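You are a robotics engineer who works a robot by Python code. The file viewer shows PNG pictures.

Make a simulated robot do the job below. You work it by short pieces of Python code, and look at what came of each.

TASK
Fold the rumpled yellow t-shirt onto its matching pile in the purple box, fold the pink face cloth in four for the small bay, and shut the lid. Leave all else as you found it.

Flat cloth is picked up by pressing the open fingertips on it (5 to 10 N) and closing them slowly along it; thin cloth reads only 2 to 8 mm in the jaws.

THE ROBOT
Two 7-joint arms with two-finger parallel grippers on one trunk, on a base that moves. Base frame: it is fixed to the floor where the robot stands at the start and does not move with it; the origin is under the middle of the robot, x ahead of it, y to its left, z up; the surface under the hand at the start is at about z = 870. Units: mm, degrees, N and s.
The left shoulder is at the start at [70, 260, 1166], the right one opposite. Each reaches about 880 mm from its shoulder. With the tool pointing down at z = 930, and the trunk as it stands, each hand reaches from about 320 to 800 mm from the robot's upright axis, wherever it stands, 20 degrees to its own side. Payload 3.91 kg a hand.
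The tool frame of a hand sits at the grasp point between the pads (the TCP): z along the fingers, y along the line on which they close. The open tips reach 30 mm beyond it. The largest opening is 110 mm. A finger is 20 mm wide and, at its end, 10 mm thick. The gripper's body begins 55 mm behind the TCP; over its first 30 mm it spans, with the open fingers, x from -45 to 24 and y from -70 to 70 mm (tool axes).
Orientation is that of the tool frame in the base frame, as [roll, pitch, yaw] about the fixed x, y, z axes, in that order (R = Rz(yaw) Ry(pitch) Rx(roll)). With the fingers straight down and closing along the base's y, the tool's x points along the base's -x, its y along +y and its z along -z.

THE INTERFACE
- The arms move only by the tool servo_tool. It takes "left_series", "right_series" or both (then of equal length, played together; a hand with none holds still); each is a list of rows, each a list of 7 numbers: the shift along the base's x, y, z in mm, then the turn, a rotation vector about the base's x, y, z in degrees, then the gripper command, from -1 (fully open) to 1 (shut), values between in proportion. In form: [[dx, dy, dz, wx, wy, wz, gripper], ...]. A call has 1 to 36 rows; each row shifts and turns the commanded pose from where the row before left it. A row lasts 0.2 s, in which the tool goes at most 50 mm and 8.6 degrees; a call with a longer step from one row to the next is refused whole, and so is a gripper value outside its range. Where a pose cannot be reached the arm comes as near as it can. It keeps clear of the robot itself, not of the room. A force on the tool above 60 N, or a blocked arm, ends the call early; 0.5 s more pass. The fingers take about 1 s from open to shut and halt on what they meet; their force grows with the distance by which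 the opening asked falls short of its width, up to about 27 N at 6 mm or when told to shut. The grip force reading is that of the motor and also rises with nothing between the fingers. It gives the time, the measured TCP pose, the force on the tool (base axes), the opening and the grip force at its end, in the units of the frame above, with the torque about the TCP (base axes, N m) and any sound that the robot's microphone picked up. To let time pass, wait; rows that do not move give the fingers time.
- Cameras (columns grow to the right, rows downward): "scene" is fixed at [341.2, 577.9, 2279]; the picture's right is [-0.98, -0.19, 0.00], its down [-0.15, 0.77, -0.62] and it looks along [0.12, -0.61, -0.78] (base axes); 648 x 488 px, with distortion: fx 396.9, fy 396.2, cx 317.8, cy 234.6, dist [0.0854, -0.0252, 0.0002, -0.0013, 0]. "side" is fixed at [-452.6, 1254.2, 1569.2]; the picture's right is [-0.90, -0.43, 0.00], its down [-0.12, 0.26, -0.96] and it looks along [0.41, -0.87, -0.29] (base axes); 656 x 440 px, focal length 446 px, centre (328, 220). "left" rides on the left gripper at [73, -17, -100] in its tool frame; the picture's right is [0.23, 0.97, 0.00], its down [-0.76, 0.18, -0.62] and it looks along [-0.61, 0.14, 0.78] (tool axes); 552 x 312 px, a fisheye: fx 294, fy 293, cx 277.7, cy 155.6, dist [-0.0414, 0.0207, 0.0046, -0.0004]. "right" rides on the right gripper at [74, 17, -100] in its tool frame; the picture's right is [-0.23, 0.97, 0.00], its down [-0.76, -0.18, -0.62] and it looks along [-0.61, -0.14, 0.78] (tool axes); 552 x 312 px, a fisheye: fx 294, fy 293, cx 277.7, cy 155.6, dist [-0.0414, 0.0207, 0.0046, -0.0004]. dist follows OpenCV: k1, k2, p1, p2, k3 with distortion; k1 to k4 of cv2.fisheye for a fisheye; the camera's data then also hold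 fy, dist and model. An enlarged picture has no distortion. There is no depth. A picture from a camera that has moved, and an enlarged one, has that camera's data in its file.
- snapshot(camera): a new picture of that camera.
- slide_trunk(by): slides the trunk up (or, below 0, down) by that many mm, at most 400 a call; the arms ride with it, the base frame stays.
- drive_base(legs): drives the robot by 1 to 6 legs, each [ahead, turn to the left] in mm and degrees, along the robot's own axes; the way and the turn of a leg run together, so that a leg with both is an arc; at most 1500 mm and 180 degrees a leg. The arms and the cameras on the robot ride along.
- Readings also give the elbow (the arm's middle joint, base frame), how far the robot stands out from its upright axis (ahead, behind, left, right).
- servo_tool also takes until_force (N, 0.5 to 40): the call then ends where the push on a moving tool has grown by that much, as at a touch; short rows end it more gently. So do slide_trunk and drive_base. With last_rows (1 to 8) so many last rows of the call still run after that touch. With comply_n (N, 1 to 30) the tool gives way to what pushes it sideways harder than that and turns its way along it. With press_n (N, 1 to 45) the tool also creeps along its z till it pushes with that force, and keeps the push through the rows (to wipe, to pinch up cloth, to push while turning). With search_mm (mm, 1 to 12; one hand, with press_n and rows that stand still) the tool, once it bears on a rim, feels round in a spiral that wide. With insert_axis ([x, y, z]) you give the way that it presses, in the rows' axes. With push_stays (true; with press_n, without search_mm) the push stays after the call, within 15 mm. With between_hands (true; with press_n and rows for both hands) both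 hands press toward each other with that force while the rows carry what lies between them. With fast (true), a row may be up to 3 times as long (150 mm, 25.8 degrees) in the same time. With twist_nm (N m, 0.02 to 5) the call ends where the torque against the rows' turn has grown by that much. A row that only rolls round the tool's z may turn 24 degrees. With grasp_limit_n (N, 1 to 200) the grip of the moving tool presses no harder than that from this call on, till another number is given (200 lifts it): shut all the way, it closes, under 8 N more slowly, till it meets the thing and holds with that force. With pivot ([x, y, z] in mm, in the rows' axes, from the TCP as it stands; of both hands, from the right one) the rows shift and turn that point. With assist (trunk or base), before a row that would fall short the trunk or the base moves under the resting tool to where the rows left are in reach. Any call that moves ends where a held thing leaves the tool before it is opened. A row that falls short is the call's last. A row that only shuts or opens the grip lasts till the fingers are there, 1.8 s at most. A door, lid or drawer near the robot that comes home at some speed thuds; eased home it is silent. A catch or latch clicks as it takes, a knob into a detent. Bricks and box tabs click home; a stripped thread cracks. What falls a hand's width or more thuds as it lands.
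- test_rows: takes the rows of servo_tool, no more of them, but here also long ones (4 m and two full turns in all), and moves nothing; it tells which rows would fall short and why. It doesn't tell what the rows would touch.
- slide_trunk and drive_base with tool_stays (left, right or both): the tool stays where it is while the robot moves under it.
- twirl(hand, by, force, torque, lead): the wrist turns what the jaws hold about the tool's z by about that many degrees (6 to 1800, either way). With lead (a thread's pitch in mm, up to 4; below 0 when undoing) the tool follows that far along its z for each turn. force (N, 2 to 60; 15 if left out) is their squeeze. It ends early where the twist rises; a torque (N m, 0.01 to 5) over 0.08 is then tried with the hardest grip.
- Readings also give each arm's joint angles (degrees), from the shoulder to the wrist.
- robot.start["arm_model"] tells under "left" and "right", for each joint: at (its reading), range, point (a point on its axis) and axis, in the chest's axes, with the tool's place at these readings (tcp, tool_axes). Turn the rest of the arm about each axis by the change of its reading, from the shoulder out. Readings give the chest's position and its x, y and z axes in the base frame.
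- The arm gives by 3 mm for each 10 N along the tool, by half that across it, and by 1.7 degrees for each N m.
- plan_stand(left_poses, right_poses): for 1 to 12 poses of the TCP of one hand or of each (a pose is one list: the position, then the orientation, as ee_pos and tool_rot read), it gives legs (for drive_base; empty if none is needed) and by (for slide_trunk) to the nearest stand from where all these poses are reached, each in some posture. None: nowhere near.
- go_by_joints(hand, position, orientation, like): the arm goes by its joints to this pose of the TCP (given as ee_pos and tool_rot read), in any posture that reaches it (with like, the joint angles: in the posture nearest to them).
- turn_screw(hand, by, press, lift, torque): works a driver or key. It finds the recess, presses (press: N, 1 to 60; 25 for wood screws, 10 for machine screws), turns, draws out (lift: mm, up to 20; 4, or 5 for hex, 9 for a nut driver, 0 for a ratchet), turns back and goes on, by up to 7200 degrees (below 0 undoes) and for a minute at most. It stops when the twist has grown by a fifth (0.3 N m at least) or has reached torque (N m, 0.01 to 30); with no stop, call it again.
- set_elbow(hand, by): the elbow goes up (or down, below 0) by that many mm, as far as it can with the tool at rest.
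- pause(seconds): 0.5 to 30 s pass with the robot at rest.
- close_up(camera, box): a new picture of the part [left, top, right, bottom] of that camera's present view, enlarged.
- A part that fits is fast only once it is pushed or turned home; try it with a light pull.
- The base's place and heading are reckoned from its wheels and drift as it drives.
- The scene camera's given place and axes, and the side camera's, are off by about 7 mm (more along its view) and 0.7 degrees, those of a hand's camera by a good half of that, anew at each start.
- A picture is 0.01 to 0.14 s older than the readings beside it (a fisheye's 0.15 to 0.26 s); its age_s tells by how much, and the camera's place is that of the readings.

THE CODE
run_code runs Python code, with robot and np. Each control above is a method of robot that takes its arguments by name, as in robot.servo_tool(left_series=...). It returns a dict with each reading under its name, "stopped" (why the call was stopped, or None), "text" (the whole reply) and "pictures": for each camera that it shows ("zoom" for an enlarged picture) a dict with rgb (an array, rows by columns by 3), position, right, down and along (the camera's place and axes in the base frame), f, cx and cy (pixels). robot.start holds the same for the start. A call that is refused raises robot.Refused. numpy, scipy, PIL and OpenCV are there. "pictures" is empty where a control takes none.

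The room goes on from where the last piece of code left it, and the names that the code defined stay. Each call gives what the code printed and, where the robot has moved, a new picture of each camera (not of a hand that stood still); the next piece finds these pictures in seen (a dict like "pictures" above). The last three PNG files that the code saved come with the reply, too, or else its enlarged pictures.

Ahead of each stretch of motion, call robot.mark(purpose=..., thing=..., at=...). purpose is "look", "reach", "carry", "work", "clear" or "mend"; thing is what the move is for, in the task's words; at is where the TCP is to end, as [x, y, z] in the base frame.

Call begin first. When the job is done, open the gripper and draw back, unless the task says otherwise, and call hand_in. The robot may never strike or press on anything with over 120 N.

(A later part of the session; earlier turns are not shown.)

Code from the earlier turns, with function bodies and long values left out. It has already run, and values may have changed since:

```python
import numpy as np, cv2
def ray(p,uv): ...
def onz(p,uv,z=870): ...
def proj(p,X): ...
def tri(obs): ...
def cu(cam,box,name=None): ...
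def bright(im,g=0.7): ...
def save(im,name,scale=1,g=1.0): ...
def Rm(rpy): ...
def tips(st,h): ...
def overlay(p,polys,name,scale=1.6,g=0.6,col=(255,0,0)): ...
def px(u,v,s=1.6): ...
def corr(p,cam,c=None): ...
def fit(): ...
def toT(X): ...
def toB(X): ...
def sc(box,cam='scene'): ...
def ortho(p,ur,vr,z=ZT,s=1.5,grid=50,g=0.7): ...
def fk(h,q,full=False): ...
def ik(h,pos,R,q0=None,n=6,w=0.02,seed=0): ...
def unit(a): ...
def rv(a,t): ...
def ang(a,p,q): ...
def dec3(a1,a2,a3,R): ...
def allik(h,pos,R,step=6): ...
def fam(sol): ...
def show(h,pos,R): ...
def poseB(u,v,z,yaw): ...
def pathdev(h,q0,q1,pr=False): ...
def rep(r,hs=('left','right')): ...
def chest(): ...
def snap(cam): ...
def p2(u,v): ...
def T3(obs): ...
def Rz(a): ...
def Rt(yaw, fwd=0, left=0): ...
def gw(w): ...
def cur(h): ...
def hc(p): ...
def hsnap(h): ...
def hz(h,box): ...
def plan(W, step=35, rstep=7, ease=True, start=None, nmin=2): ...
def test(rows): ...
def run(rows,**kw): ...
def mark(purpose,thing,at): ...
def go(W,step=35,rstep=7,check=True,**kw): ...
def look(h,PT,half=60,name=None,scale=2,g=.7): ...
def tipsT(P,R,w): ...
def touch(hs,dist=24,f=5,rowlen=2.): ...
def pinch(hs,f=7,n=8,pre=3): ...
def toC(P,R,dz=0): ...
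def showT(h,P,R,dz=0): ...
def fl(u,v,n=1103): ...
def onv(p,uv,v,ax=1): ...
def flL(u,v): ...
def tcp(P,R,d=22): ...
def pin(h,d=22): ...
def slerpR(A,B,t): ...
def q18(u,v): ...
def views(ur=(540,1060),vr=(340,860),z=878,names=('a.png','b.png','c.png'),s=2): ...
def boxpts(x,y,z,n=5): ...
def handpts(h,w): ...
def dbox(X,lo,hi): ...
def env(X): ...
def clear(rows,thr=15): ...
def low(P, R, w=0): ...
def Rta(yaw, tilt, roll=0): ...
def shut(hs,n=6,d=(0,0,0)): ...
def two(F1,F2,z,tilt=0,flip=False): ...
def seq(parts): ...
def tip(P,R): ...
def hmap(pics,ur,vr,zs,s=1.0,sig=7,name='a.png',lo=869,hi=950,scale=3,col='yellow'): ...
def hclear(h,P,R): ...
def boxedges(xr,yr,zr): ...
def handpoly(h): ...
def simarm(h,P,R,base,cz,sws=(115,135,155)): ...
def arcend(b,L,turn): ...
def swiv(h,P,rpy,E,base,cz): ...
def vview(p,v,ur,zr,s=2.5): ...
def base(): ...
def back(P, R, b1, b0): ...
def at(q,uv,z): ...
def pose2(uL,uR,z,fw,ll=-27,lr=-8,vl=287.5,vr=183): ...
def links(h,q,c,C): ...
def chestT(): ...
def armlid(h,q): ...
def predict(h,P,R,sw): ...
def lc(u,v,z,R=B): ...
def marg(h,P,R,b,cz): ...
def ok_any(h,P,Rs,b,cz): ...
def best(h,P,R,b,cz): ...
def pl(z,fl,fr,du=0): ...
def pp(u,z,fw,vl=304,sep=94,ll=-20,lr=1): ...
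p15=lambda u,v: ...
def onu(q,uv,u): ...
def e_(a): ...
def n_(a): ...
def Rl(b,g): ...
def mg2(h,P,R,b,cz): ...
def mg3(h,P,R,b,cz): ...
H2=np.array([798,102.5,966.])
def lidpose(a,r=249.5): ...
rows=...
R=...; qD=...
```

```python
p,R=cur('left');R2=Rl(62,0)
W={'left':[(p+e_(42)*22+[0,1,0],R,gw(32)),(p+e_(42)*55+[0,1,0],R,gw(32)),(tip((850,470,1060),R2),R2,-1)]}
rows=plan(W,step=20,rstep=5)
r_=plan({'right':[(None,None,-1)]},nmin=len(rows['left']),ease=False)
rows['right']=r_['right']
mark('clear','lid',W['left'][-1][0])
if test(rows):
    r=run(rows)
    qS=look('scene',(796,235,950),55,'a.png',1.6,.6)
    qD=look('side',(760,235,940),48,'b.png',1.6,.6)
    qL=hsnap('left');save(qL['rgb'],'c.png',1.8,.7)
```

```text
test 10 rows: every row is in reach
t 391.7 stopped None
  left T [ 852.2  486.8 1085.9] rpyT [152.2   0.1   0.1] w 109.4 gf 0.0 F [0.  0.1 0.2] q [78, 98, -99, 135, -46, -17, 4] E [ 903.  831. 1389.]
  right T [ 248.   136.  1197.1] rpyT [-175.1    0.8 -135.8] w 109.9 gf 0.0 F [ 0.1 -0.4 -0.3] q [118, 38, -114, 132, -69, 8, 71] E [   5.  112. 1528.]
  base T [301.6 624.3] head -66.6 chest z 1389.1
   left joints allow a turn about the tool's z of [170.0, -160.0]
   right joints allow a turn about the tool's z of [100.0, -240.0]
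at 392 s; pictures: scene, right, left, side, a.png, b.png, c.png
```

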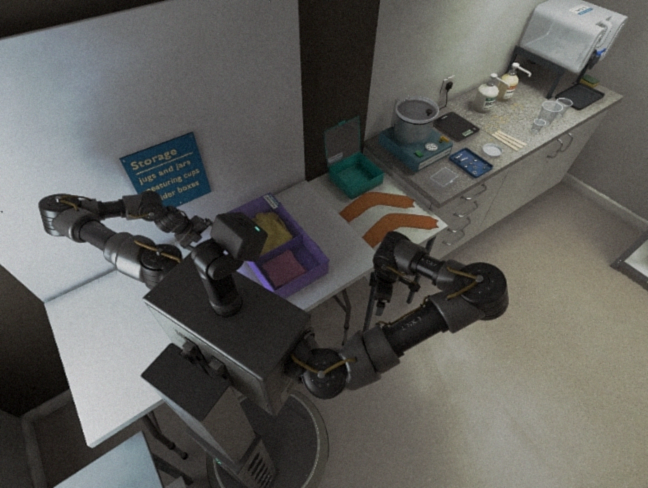

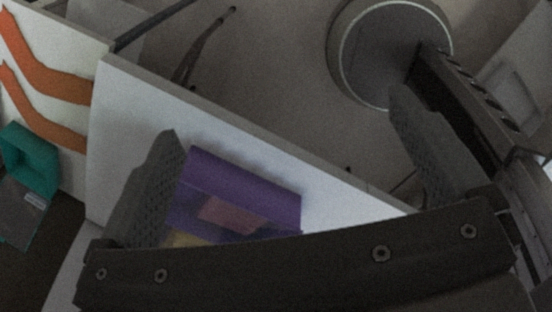

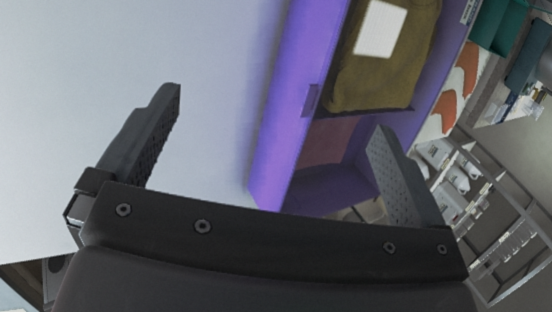

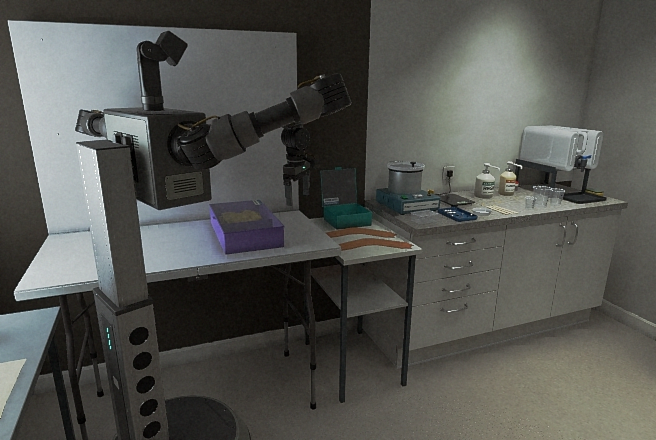

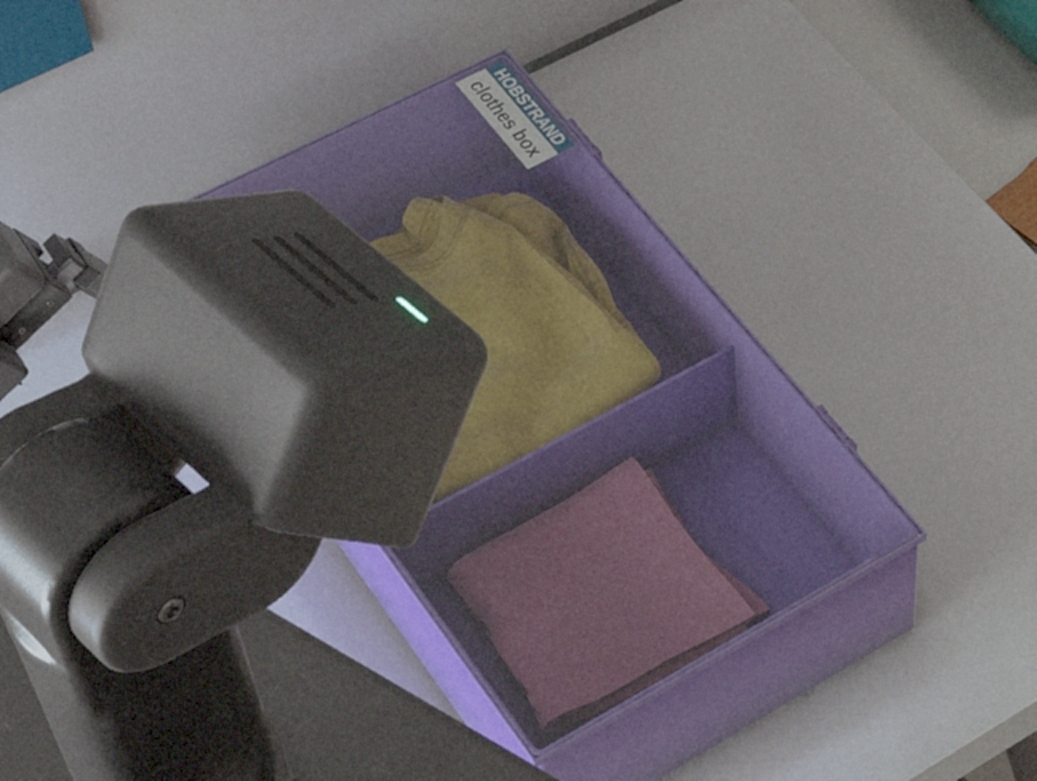

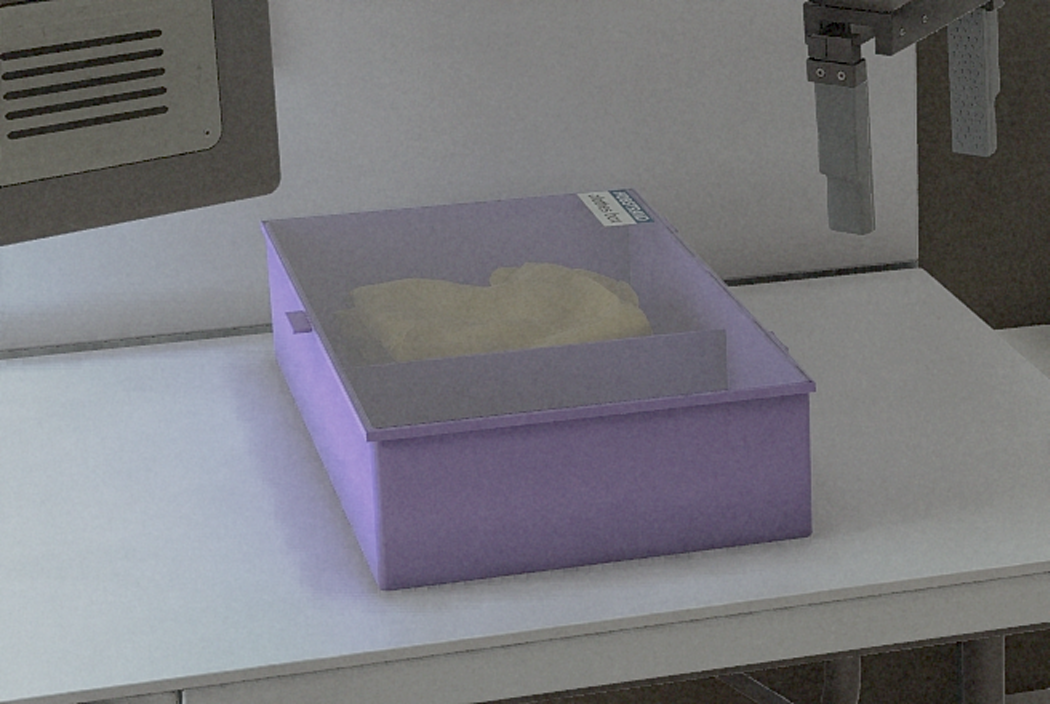

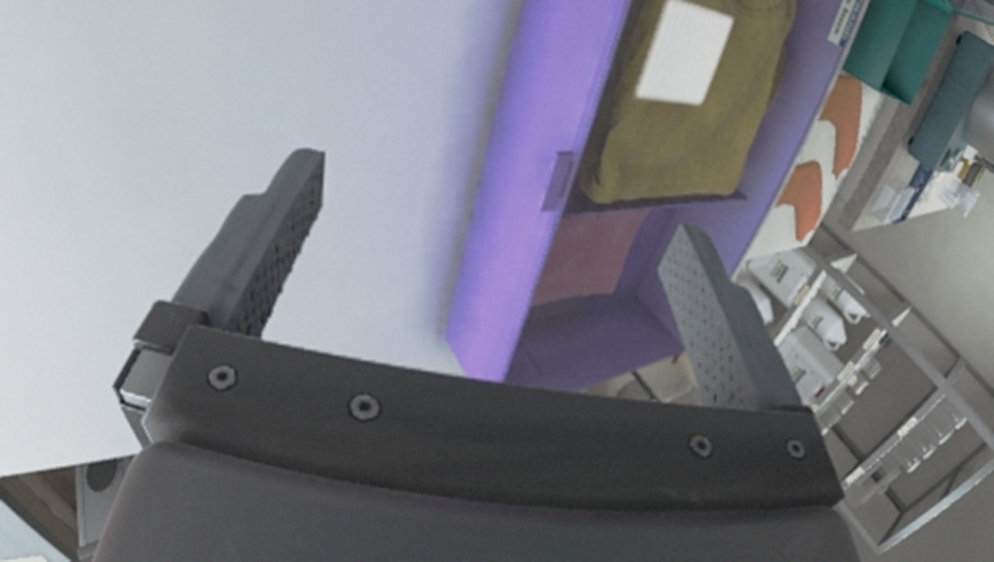

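Request:
hand_in()

```text
Handed in.
```

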